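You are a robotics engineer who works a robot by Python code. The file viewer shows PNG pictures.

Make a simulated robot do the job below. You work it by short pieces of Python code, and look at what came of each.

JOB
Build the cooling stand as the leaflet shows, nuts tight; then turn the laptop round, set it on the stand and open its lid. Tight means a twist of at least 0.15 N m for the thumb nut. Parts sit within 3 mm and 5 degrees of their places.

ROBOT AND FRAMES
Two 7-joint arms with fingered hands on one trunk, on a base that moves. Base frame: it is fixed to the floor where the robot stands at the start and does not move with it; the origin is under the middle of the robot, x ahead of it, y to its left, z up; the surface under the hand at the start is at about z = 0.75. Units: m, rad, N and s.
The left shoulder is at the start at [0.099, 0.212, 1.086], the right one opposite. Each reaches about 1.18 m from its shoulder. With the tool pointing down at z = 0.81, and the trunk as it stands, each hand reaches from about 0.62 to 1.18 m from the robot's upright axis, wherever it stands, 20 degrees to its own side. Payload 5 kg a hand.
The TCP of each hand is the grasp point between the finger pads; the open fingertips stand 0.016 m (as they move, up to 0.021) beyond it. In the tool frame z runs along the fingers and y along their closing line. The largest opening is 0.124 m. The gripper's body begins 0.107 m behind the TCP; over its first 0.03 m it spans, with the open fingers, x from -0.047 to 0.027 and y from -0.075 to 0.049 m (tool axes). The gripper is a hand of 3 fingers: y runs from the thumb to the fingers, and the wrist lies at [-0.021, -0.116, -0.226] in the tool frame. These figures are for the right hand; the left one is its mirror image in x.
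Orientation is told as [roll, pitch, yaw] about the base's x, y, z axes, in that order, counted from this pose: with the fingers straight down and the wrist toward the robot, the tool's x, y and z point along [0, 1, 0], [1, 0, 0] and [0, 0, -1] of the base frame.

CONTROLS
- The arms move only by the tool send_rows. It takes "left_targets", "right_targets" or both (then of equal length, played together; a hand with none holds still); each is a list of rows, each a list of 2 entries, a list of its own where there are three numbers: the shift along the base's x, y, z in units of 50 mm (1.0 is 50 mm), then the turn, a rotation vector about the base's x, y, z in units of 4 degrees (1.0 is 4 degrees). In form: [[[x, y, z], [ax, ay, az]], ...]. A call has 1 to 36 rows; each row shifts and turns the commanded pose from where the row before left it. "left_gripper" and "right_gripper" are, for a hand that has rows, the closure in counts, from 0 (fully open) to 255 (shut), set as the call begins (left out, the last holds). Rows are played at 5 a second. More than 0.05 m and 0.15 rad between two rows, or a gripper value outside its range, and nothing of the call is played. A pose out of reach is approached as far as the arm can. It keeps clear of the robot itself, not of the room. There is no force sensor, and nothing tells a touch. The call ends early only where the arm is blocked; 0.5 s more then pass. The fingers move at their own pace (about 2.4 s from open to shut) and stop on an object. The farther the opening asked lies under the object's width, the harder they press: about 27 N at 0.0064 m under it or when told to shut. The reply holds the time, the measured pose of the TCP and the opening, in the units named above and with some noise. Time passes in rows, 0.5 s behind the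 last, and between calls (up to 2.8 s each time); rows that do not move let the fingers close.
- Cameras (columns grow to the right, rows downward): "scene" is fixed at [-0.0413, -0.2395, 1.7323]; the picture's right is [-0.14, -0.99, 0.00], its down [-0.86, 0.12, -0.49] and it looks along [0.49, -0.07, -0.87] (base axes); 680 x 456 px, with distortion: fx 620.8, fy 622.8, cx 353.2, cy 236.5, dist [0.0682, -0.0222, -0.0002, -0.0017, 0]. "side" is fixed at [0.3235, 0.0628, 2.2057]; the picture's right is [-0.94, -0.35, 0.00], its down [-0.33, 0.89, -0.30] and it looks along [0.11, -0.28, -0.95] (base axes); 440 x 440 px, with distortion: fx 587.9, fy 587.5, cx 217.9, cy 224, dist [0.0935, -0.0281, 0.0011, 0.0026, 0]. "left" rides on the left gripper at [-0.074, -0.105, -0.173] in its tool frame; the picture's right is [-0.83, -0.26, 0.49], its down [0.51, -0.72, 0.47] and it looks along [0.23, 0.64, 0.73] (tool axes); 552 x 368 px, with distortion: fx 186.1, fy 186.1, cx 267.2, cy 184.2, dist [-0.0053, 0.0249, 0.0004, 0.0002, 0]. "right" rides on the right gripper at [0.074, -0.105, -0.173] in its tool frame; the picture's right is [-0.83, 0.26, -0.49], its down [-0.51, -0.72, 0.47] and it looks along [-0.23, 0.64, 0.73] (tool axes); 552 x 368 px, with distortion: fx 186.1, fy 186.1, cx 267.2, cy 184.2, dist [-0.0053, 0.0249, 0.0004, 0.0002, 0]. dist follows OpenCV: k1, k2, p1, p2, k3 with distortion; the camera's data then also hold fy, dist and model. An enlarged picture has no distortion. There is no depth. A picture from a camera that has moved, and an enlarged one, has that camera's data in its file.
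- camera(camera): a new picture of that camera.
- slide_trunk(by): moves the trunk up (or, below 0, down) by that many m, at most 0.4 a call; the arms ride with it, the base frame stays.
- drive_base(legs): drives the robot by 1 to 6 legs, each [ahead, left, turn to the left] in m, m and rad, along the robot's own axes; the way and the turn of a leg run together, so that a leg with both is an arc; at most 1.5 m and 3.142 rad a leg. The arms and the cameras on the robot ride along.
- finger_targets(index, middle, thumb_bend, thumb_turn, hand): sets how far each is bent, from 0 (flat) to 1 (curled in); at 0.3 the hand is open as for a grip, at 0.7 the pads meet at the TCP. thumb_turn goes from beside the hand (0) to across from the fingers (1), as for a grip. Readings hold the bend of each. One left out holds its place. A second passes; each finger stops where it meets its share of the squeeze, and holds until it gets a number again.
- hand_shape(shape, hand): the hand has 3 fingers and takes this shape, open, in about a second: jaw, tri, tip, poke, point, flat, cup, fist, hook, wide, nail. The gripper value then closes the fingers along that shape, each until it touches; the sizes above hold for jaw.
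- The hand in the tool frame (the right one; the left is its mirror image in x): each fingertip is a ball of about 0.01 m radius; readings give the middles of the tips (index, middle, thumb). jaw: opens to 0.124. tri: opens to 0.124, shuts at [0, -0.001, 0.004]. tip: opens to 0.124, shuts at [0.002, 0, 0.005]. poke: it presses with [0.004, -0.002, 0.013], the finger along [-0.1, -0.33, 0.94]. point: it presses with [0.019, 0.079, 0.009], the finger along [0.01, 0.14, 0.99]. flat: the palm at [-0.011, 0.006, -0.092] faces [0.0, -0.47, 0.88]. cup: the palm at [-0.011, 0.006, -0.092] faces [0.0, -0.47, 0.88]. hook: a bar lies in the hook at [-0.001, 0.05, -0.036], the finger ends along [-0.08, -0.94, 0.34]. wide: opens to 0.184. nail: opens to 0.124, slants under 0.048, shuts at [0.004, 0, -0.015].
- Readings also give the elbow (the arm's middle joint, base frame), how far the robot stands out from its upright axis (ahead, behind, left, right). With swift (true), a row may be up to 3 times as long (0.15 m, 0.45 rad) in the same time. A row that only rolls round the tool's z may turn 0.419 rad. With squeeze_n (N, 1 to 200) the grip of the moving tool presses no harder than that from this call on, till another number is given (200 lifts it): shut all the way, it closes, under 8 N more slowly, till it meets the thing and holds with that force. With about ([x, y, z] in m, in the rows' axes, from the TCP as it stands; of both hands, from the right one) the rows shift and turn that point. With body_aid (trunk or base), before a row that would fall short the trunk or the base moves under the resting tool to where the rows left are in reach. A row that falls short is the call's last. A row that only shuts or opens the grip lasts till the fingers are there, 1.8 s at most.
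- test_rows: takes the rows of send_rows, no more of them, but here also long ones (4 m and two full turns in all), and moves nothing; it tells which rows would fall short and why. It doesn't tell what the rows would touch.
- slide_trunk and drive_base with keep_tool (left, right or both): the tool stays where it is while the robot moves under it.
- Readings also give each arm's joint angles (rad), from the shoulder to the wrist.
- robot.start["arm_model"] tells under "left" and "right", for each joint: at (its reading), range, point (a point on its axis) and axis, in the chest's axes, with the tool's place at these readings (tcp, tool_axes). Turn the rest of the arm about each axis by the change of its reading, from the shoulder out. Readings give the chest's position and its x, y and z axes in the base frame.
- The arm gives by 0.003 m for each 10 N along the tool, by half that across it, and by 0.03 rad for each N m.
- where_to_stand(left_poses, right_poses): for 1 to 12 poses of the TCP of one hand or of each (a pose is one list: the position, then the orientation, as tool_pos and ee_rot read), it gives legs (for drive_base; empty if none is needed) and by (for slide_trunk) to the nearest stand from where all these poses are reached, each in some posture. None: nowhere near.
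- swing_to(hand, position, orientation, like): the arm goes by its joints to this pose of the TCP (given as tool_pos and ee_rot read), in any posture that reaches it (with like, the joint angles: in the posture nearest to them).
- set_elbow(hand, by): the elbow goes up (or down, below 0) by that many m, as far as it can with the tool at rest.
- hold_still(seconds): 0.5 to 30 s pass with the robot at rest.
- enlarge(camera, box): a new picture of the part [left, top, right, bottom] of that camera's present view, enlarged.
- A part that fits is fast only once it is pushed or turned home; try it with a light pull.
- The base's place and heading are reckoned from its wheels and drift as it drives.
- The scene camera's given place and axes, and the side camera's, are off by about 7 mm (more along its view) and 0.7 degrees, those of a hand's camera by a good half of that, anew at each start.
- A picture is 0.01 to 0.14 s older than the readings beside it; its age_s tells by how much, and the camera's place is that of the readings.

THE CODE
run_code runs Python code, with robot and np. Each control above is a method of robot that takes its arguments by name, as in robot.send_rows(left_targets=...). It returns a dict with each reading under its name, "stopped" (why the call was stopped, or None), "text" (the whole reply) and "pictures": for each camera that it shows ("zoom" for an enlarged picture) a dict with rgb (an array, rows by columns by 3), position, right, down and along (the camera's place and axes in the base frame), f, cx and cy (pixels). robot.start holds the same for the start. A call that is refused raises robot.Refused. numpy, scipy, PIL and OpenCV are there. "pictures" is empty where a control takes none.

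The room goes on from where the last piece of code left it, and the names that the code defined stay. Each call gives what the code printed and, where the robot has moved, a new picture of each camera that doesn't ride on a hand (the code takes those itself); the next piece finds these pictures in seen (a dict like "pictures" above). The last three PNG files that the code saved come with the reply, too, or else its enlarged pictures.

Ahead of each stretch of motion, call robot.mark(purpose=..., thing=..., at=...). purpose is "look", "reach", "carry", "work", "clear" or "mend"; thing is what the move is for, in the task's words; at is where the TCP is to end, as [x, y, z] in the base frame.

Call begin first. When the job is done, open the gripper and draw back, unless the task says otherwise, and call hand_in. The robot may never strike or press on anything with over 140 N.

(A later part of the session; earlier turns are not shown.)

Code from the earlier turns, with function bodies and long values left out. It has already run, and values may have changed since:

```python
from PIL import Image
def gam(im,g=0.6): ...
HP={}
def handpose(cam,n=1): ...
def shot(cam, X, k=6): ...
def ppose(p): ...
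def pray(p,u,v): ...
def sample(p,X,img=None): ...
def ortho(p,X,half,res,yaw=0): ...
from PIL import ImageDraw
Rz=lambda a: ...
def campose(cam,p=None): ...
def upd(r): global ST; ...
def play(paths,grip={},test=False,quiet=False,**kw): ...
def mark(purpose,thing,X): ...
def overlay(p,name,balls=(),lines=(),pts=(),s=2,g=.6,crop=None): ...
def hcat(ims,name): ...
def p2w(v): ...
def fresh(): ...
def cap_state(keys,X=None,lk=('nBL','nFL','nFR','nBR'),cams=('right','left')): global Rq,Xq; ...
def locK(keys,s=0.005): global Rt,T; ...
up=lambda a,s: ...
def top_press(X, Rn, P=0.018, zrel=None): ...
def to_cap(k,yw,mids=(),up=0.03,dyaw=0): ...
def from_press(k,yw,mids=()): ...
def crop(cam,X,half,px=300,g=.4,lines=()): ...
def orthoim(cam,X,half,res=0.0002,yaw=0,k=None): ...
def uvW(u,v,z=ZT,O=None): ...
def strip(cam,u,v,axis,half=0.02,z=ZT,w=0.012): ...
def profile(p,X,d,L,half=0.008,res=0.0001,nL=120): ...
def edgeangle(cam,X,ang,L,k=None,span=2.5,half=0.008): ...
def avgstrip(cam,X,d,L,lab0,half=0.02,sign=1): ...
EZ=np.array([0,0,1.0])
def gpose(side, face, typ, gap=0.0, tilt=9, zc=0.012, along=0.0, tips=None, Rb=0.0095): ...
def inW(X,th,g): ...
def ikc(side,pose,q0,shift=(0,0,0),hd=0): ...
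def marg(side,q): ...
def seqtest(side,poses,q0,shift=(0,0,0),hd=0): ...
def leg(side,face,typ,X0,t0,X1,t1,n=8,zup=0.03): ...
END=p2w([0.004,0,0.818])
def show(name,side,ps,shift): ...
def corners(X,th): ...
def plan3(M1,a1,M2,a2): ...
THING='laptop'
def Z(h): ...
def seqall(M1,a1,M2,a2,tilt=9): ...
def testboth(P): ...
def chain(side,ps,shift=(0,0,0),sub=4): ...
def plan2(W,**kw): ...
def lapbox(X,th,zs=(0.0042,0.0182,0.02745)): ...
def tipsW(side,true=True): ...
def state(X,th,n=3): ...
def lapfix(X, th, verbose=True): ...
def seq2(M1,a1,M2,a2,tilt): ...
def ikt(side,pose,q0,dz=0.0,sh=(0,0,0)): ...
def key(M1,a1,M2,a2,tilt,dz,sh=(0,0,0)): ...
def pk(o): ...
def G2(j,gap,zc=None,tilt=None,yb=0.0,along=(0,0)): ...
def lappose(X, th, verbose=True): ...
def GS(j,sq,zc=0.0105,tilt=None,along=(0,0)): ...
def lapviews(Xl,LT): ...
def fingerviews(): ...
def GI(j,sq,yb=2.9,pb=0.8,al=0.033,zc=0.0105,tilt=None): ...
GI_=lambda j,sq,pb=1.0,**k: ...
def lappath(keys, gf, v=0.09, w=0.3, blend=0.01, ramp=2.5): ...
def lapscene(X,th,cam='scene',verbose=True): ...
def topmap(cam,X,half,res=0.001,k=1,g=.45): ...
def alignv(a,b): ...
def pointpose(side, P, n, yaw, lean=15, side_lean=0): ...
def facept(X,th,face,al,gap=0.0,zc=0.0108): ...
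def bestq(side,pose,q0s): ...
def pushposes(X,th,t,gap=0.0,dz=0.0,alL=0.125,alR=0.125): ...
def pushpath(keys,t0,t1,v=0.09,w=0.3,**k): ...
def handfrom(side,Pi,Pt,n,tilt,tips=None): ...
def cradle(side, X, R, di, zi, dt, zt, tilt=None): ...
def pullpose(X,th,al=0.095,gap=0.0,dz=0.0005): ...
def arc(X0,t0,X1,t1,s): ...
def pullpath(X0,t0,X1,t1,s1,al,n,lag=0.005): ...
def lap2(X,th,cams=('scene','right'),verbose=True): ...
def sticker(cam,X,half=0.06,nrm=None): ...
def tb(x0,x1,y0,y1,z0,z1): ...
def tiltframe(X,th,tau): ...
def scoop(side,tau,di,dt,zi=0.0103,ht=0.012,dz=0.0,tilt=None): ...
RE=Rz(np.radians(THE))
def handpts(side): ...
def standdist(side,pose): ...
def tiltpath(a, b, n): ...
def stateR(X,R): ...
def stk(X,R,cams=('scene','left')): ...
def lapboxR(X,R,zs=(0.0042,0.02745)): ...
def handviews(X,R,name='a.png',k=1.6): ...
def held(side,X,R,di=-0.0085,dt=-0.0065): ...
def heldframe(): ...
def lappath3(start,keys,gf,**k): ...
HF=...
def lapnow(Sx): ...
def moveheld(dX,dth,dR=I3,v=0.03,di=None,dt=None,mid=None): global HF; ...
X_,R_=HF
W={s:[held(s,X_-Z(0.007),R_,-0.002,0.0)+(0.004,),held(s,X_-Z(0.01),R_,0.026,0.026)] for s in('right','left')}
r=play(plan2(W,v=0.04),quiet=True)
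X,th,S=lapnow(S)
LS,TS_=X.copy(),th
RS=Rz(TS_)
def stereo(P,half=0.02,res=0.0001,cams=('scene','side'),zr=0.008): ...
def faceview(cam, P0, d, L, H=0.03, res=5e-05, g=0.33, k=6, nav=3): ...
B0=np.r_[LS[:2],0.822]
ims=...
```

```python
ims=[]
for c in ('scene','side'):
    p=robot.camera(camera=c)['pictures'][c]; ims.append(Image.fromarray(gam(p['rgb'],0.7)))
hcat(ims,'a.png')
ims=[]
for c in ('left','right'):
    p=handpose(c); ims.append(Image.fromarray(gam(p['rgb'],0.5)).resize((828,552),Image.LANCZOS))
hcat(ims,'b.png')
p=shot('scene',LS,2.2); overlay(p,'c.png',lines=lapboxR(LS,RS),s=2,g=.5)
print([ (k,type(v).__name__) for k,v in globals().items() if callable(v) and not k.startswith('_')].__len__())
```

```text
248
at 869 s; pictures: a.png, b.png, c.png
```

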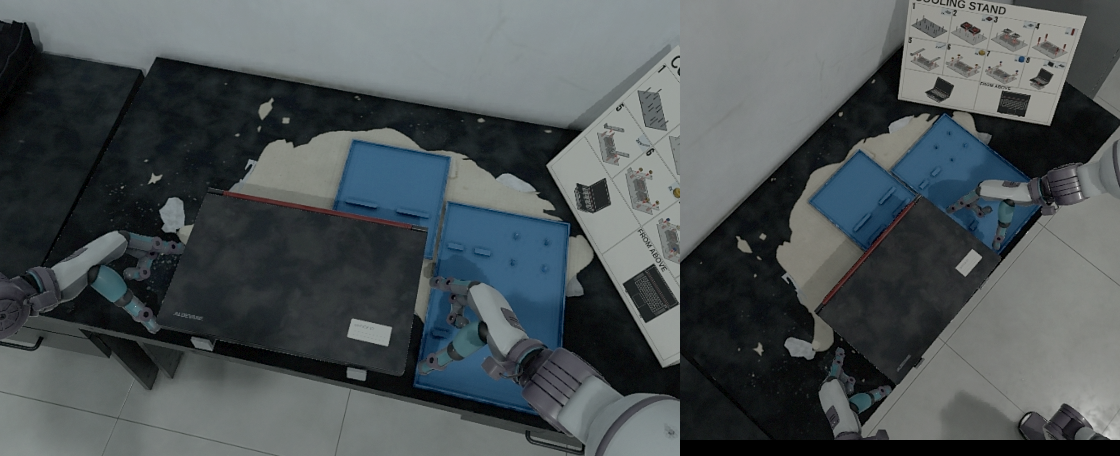

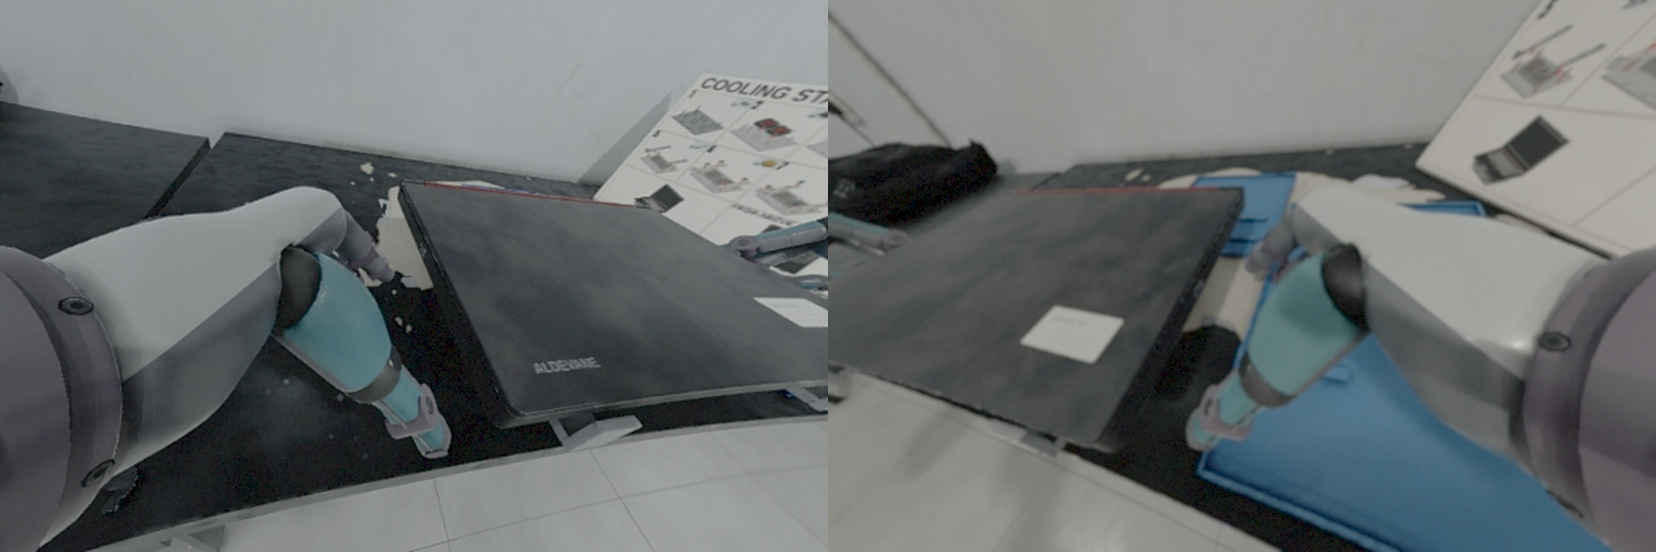

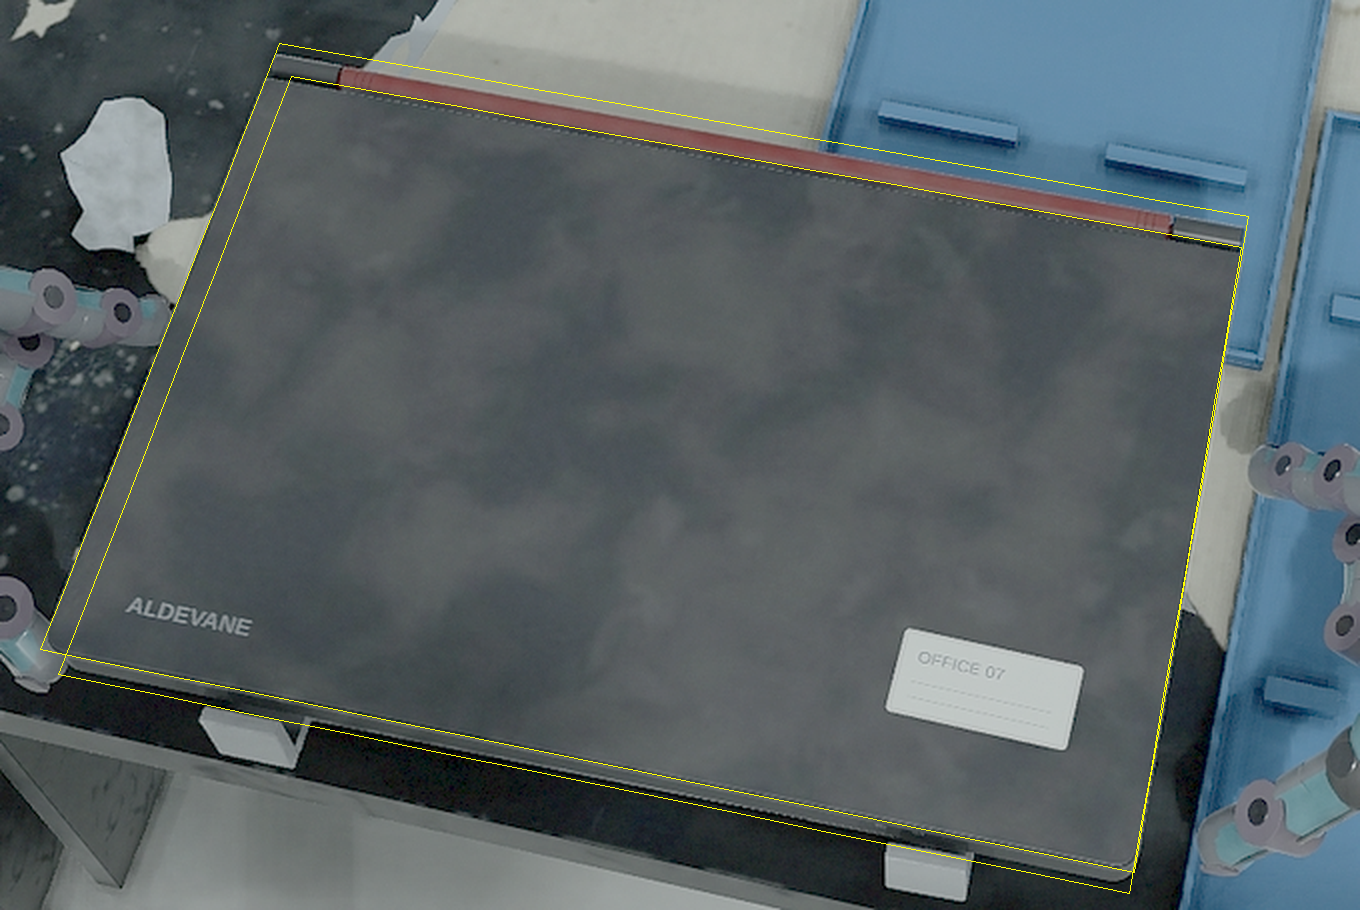

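```python
def LW(u,v,z): return np.array([LS[0],LS[1],0])+RS@np.array([u,v,0])*0.001+Z(z)
def WL(X): 
    a=(np.array(X)-[LS[0],LS[1],0])@RS*1000; return a
handpose('left');handpose('right')
def avg(cam,X,k=6,n=6):
    ps=[shot(cam,X,k) for i in range(n)];p=dict(ps[0]);p['rgb']=np.mean([q['rgb'] for q in ps],0);return p
def show(p,name,s=2.5,pc=90,g=.6,lines=(),balls=(),pts=()):
    q=dict(p);im=p['rgb'].astype(float);q['rgb']=np.clip(im/np.percentile(im,pc)*170,0,255).astype(np.uint8);return overlay(q,name,s=s,g=g,lines=lines,balls=balls,pts=pts)
p=avg('left',LW(128,-170,0.84));print(p['rgb'].shape);show(p,'a.png',s=2)
p=avg('scene',LW(128,0,0.84),4);show(p,'b.png',s=2,pc=80)
r=robot.enlarge(camera='side',box=[230,50,400,130])['pictures']['zoom'];Image.fromarray(gam(r['rgb'],0.8)).resize((r['rgb'].shape[1]*3,r['rgb'].shape[0]*3),Image.LANCZOS).save('c.png')
```

```text
(372, 552, 3)
at 873 s; pictures: a.png, b.png, c.png
```

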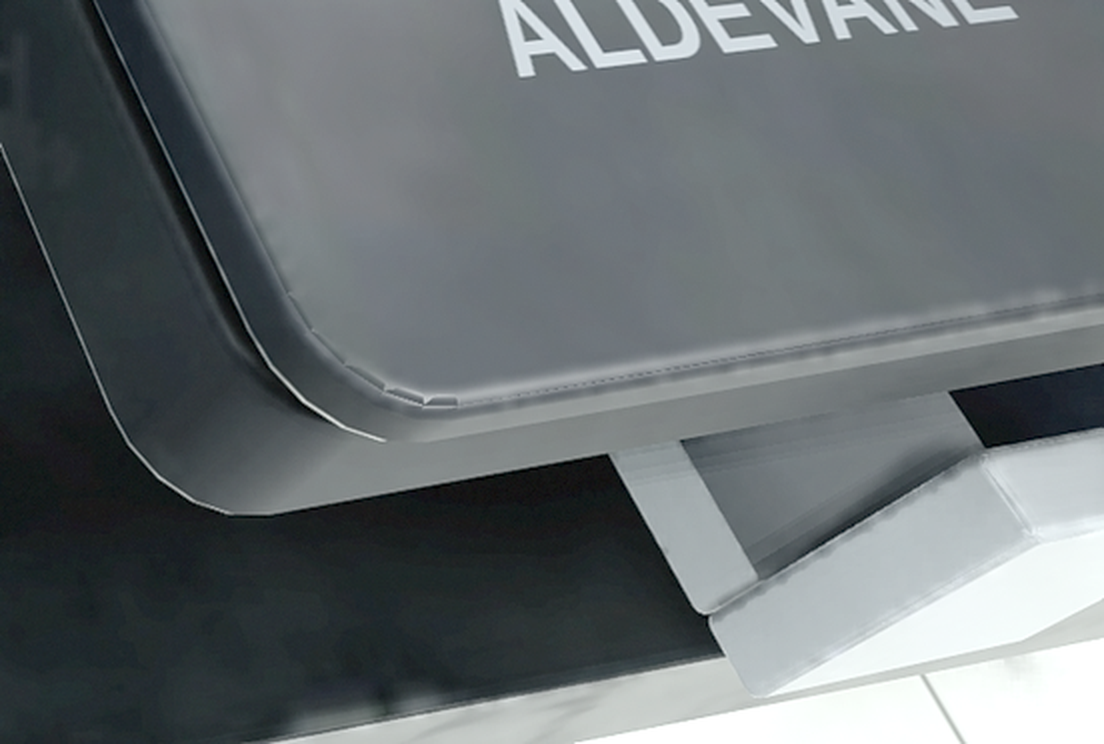

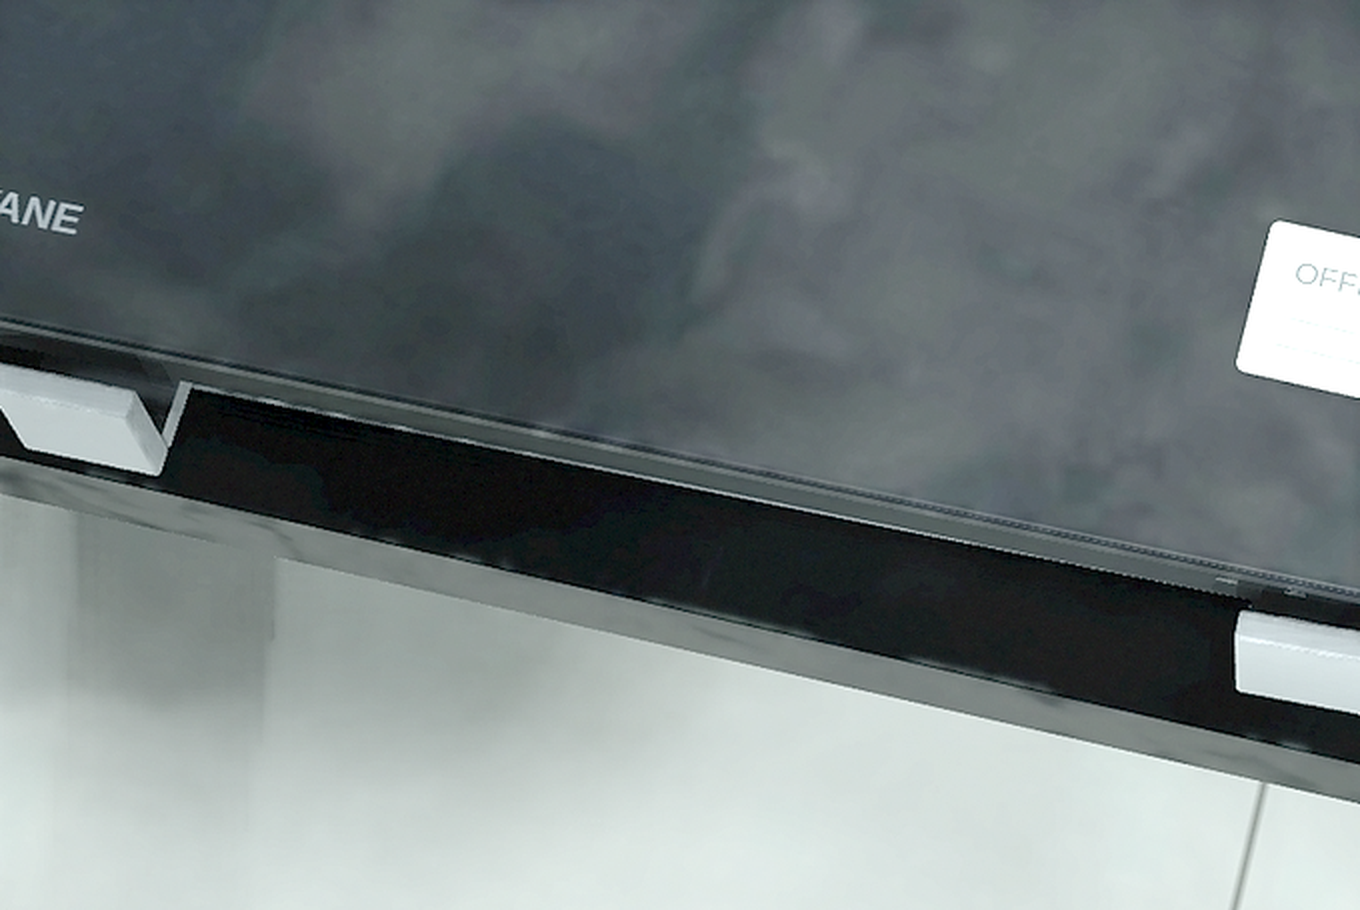

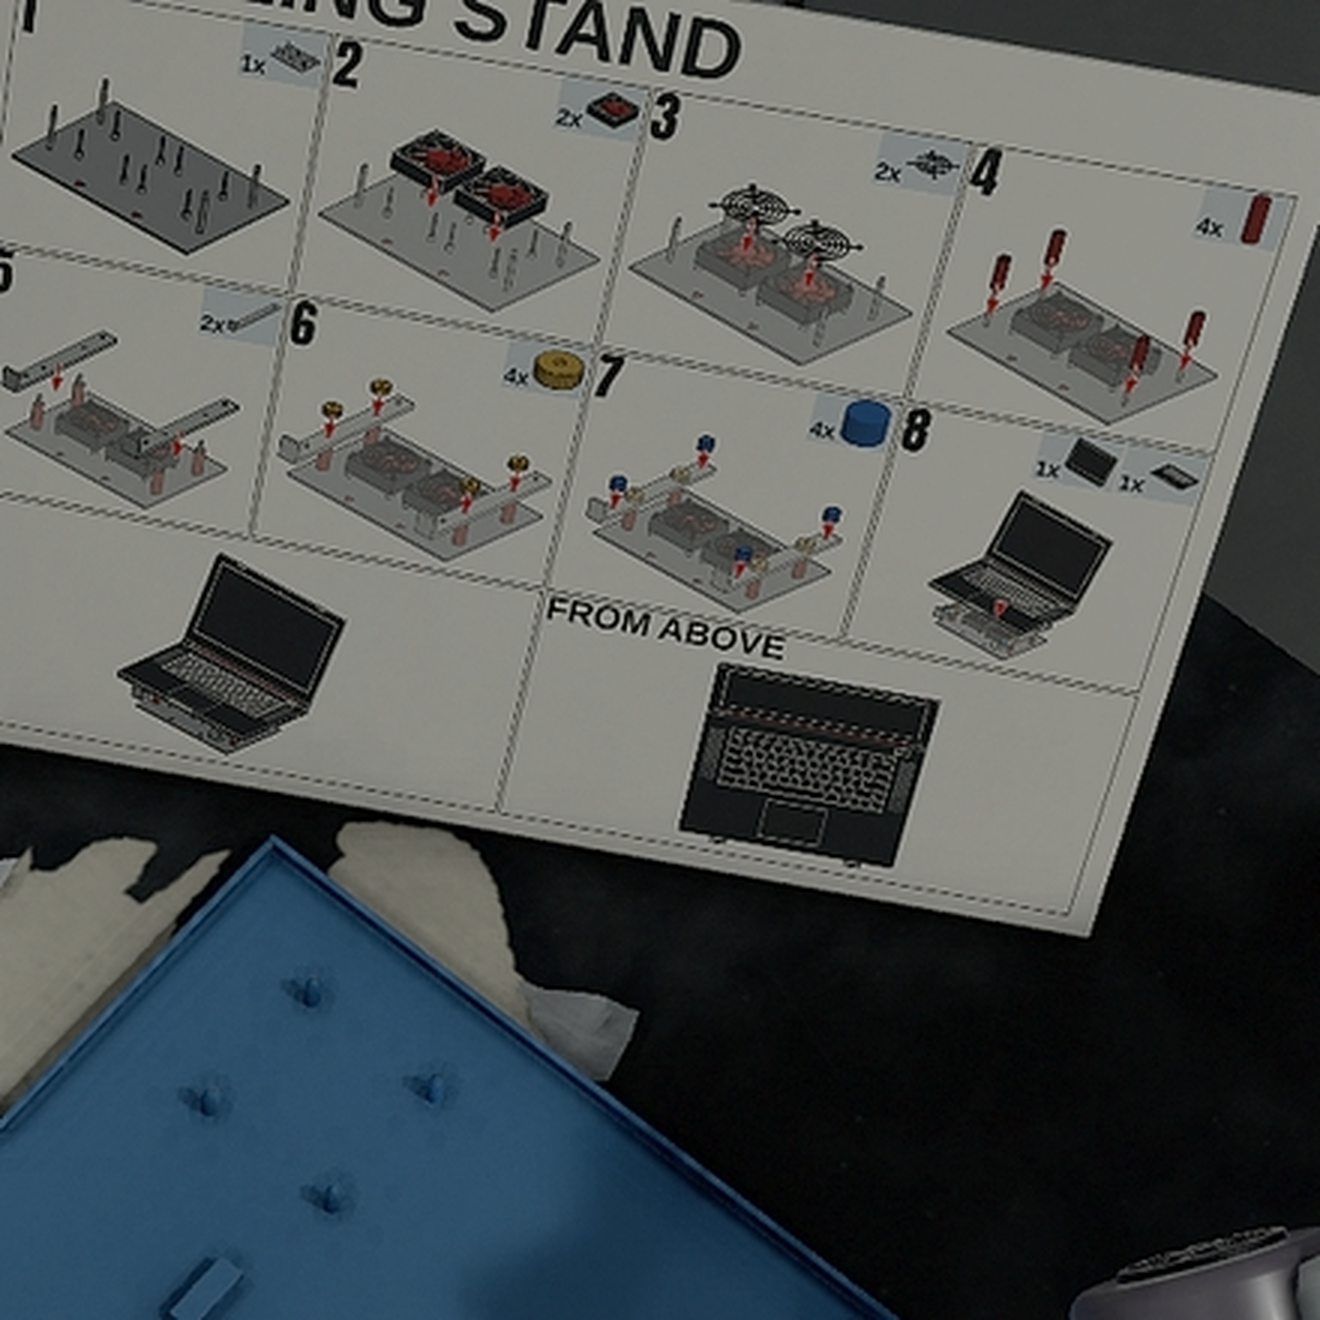

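```python
p=avg('left',LW(128,-170,0.84),n=8)
o,_=ppose(p);print('cam',WL(o).round(1))
def px(x,y,s=2): return pray(p,(x+.5)/s-.5,(y+.5)/s-.5)
def onv(x,y,v=-191.6):
    o,d=px(x,y);a=WL(o);dd=d@RS;t=(v-a[1])/dd[1];return a+t*dd
def onz(x,y,z):
    o,d=px(x,y);a=WL(o);dd=d@RS;t=(z-a[2])/dd[2];return a+t*dd
show(p,'a.png',s=3)
for nm,(x,y) in dict(basebot=(0,146),basebot2=(95,385),basetop=(88,30),basetop2=(205,300),lidbot=(95,0),lidbot2=(225,310),lidtop=(147,0),lidtop2=(290,293)).items(): print(nm,onv(x,y).round(1))
for nm,(x,y),z in [('basebot',(300,508),823),('basebot',(600,456),823),('lidbot',(500,426),841.8),('lidbot',(1100,336),841.8),('lidtop',(500,402),847),('lidtop',(1100,307),847)]: print(nm,onz(x,y,z).round(1))
p2=avg('right',LW(128,170,0.84),n=8);show(p2,'b.png',s=3);print('cam',WL(ppose(p2)[0]).round(1))
```

```text
cam [ 165.6 -280.2  966.7]
basebot [ 102.5 -191.6  824.6]
basebot2 [ 119.2 -191.6  824. ]
basetop [ 102.5 -191.6  840.6]
basetop2 [ 120.5 -191.6  839.8]
lidbot [ 101.5 -191.6  842.8]
lidbot2 [ 121.8 -191.6  841.3]
lidtop [ 104.6 -191.6  848. ]
lidtop2 [ 123.7 -191.6  848. ]
basebot [ 128.4 -179.9  823. ]
basebot [ 128.6 -155.3  823. ]
lidbot [ 130.9 -177.3  841.8]
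lidbot [ 131.9 -129.   841.8]
lidtop [ 131.1 -180.8  847. ]
lidtop [ 131.6 -133.6  847. ]
cam [142.8 287.  976.6]
at 877 s; pictures: a.png, b.png
```

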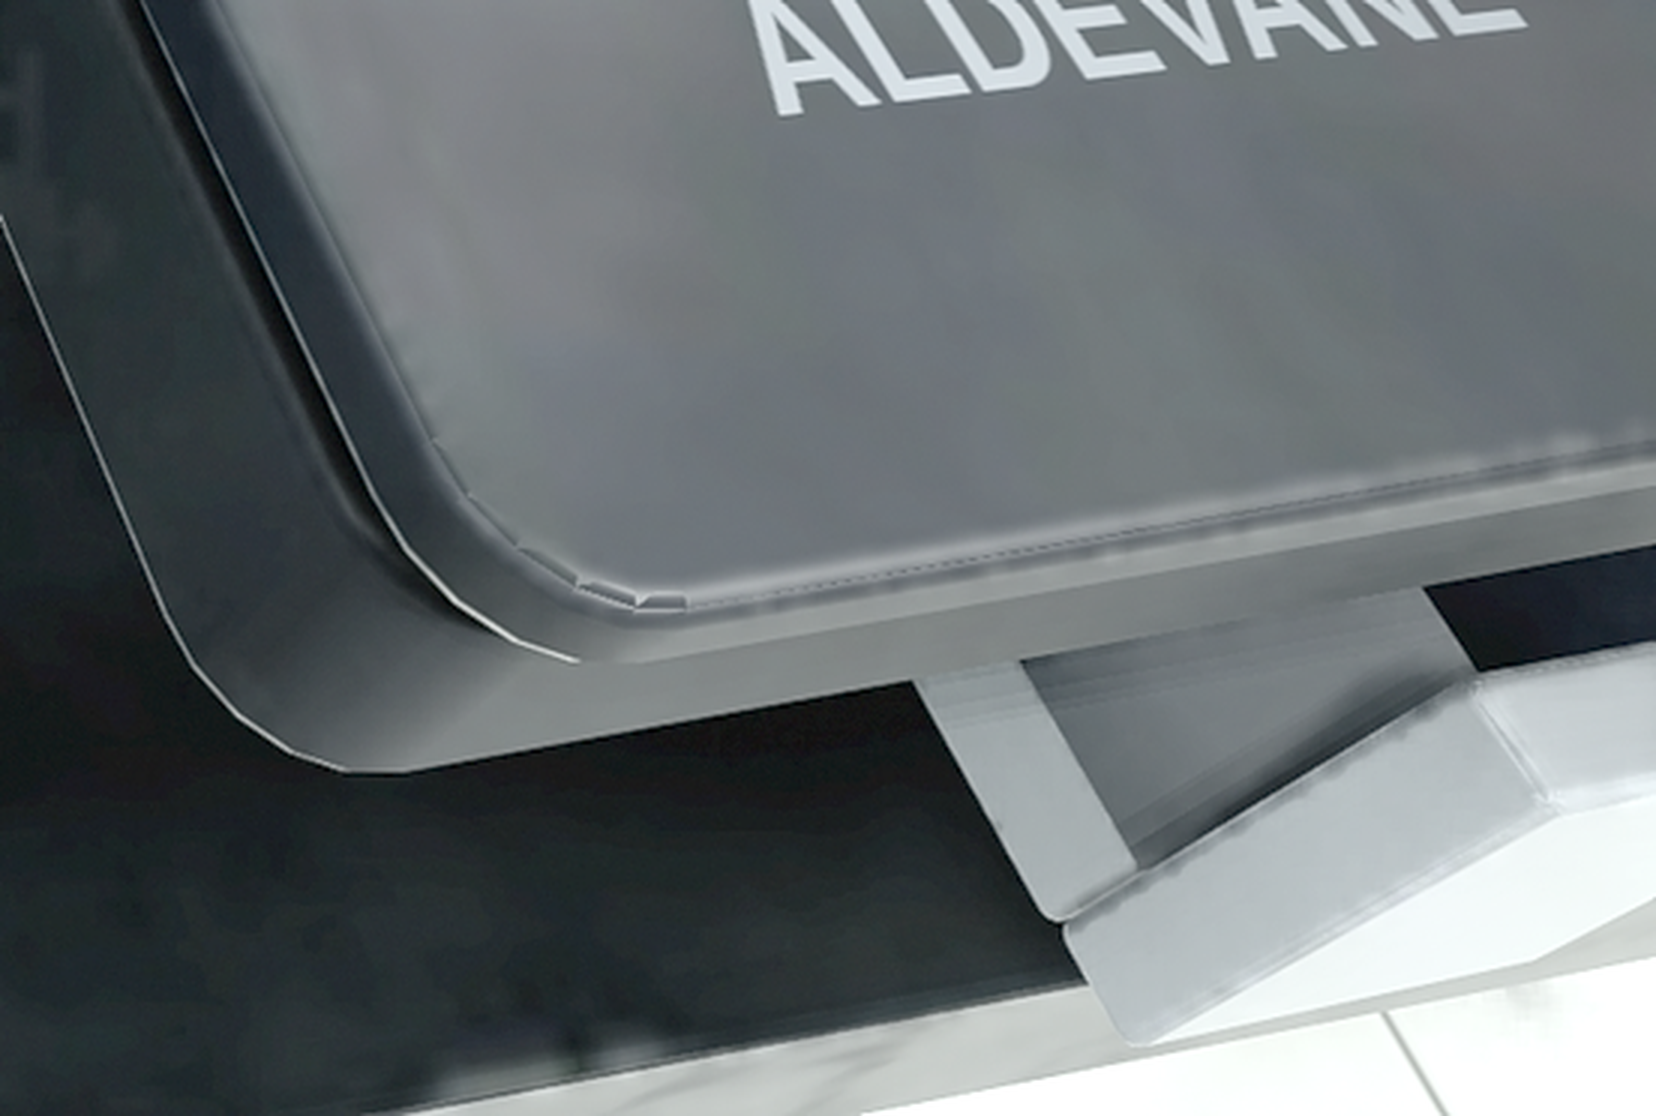

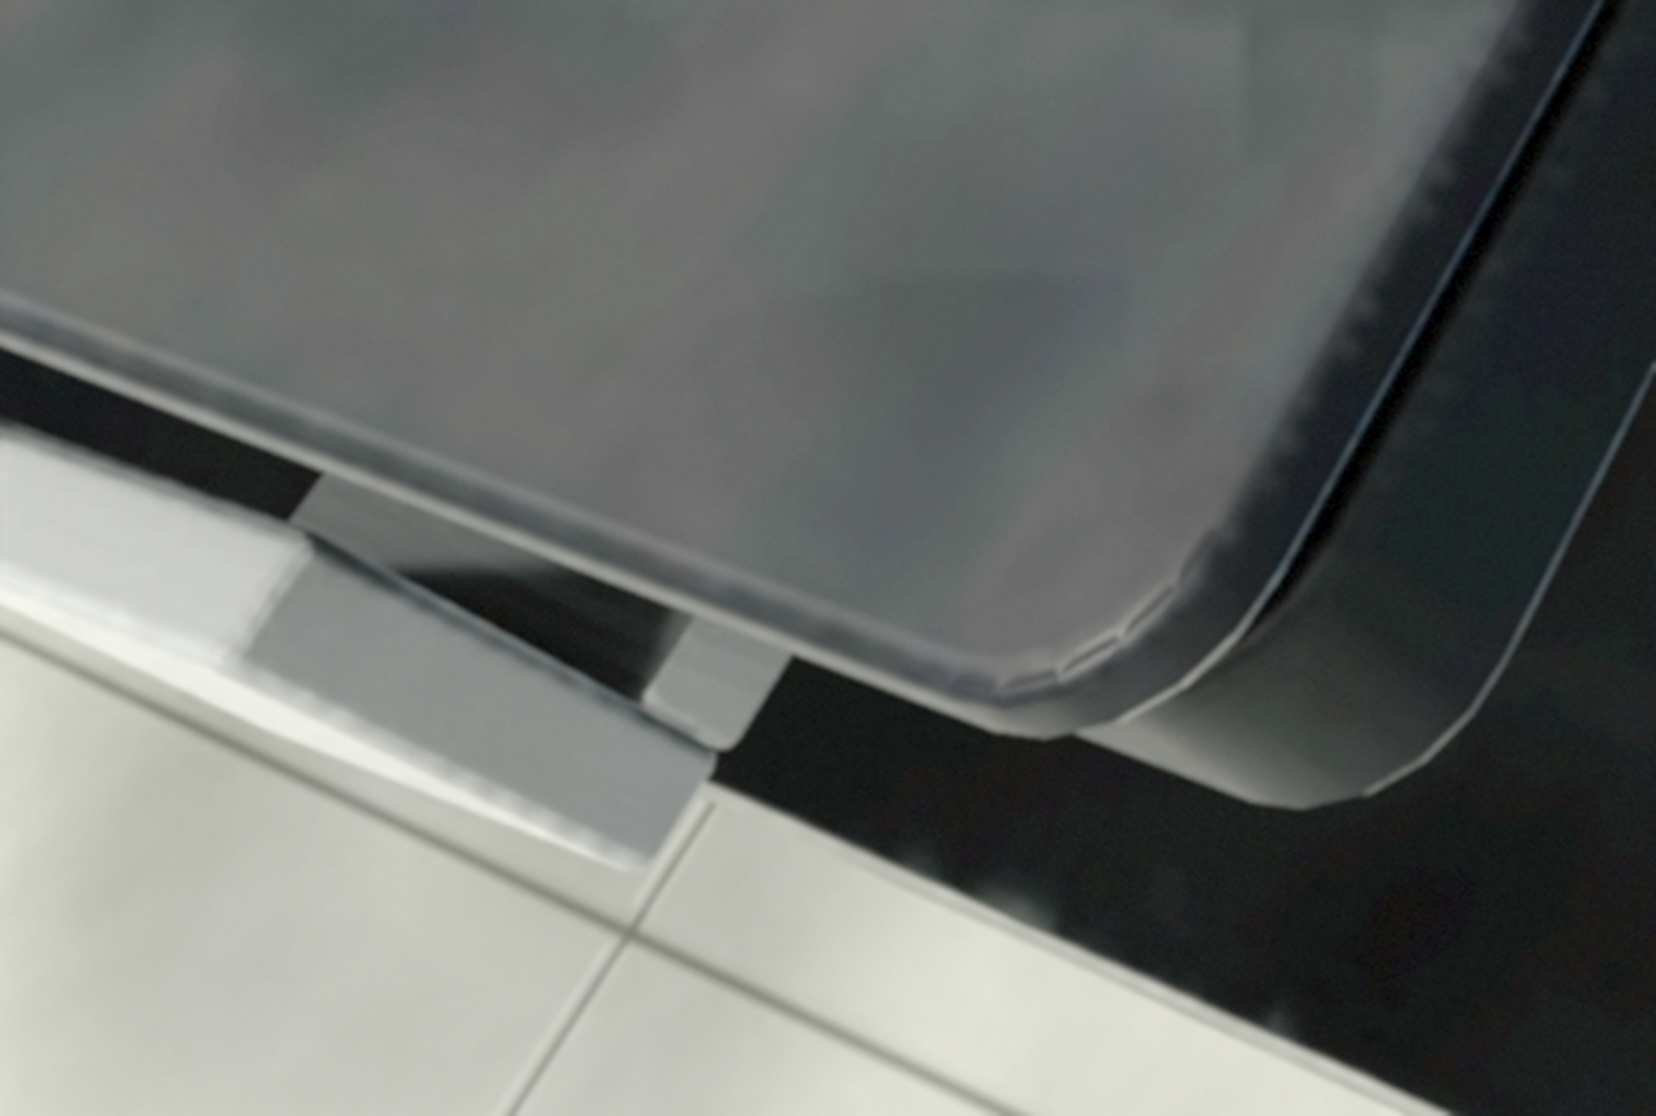

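```python
def zavg(cam,box,n=10):
    ps=[robot.enlarge(camera=cam,box=box)['pictures']['zoom'] for i in range(n)];p=dict(ps[0]);p['rgb']=np.mean([q['rgb'] for q in ps],0);p['cam']=cam;p['hp']=dict(HP[cam]) if cam in HP else None;return p
pl=zavg('side',[310,85,360,125]);print(pl['rgb'].shape)
def showim(a,name,s=3,pc=95,g=.6):
    a=np.clip(a/np.percentile(a,pc)*230,0,255).astype(np.uint8);I=Image.fromarray(gam(a,g));I=I.resize((int(I.width*s),int(I.height*s)),Image.LANCZOS)
    if name: I.save(name)
    return I
showim(pl['rgb'],'a.png')
ps_=zavg('scene',[600,220,680,320]);print(ps_['rgb'].shape);showim(ps_['rgb'],'b.png',2)
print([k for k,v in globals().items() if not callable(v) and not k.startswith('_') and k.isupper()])
```

```text
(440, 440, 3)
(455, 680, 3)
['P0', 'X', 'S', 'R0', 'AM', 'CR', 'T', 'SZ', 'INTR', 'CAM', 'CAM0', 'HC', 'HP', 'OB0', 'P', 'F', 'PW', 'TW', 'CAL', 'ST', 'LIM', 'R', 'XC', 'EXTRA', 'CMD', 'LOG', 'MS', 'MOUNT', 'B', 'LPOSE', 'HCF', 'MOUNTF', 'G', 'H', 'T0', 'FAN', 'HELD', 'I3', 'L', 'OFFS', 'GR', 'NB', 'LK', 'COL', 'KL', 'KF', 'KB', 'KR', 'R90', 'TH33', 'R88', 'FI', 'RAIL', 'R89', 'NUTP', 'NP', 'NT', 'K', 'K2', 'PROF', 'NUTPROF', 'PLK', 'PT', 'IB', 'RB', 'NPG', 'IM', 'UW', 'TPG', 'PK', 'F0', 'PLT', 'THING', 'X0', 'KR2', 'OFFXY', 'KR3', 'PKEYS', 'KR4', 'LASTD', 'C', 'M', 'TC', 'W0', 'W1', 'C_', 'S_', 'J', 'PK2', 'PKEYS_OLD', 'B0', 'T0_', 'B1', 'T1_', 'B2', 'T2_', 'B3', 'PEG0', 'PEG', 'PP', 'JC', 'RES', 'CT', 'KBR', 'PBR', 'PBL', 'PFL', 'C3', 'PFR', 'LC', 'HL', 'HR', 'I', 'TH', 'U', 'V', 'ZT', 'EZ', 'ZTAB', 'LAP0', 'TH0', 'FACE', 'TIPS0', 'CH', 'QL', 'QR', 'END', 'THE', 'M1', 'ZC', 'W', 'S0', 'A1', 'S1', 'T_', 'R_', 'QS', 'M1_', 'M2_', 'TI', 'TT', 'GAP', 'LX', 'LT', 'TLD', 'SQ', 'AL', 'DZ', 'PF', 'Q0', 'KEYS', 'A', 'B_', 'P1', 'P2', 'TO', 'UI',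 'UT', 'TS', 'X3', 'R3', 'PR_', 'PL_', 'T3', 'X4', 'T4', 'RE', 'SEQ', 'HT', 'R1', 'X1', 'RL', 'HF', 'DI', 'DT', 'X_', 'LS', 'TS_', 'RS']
at 881 s; pictures: a.png, b.png
```

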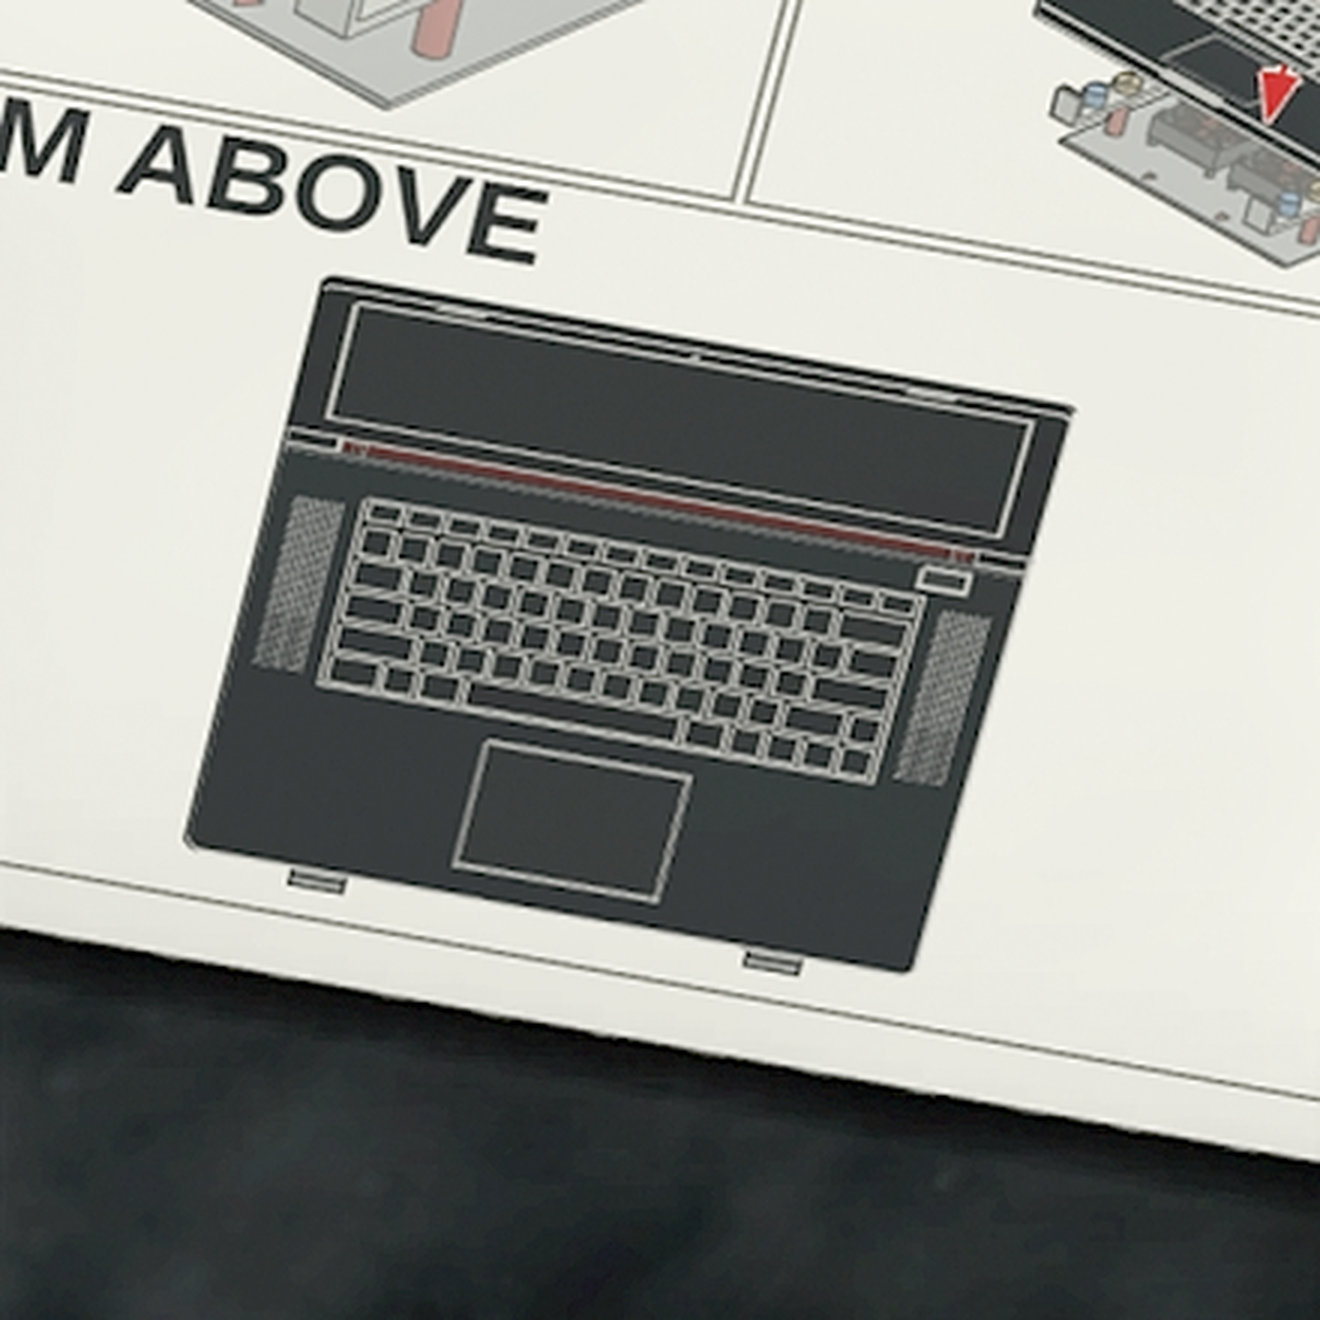

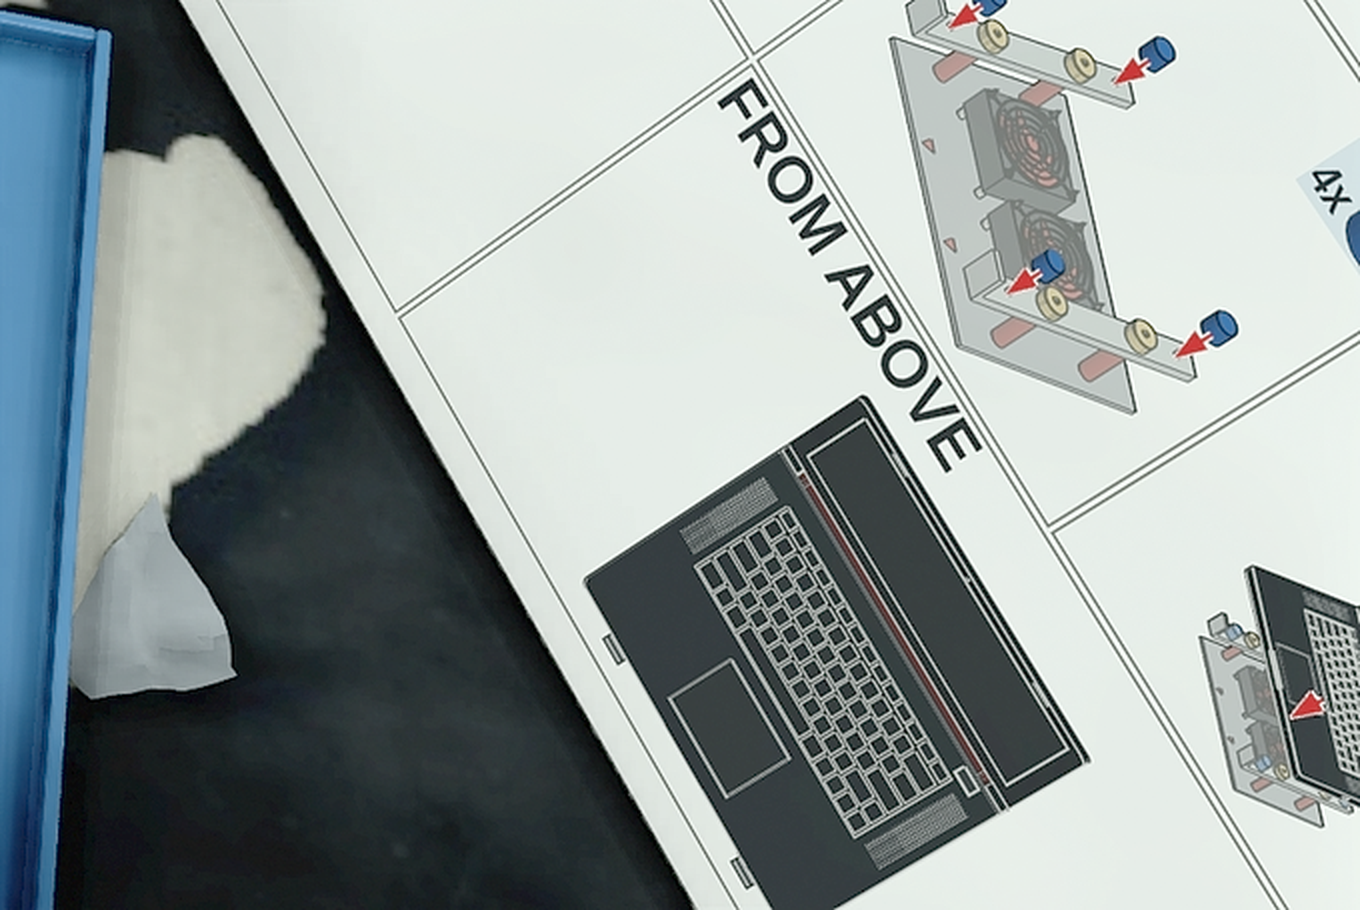

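```python
pa=zavg('scene',[628,272,668,328],12);print(pa['rgb'].shape,pa['f']);showim(pa['rgb'],'a.png',2.5)
pb=zavg('scene',[628,255,680,330],12);print(pb['rgb'].shape,pb['f']);showim(pb['rgb'],'b.png',2.5)
```

```text
(455, 680, 3) 5115.7
(455, 680, 3) 3826.8
at 886 s; pictures: a.png, b.png
```

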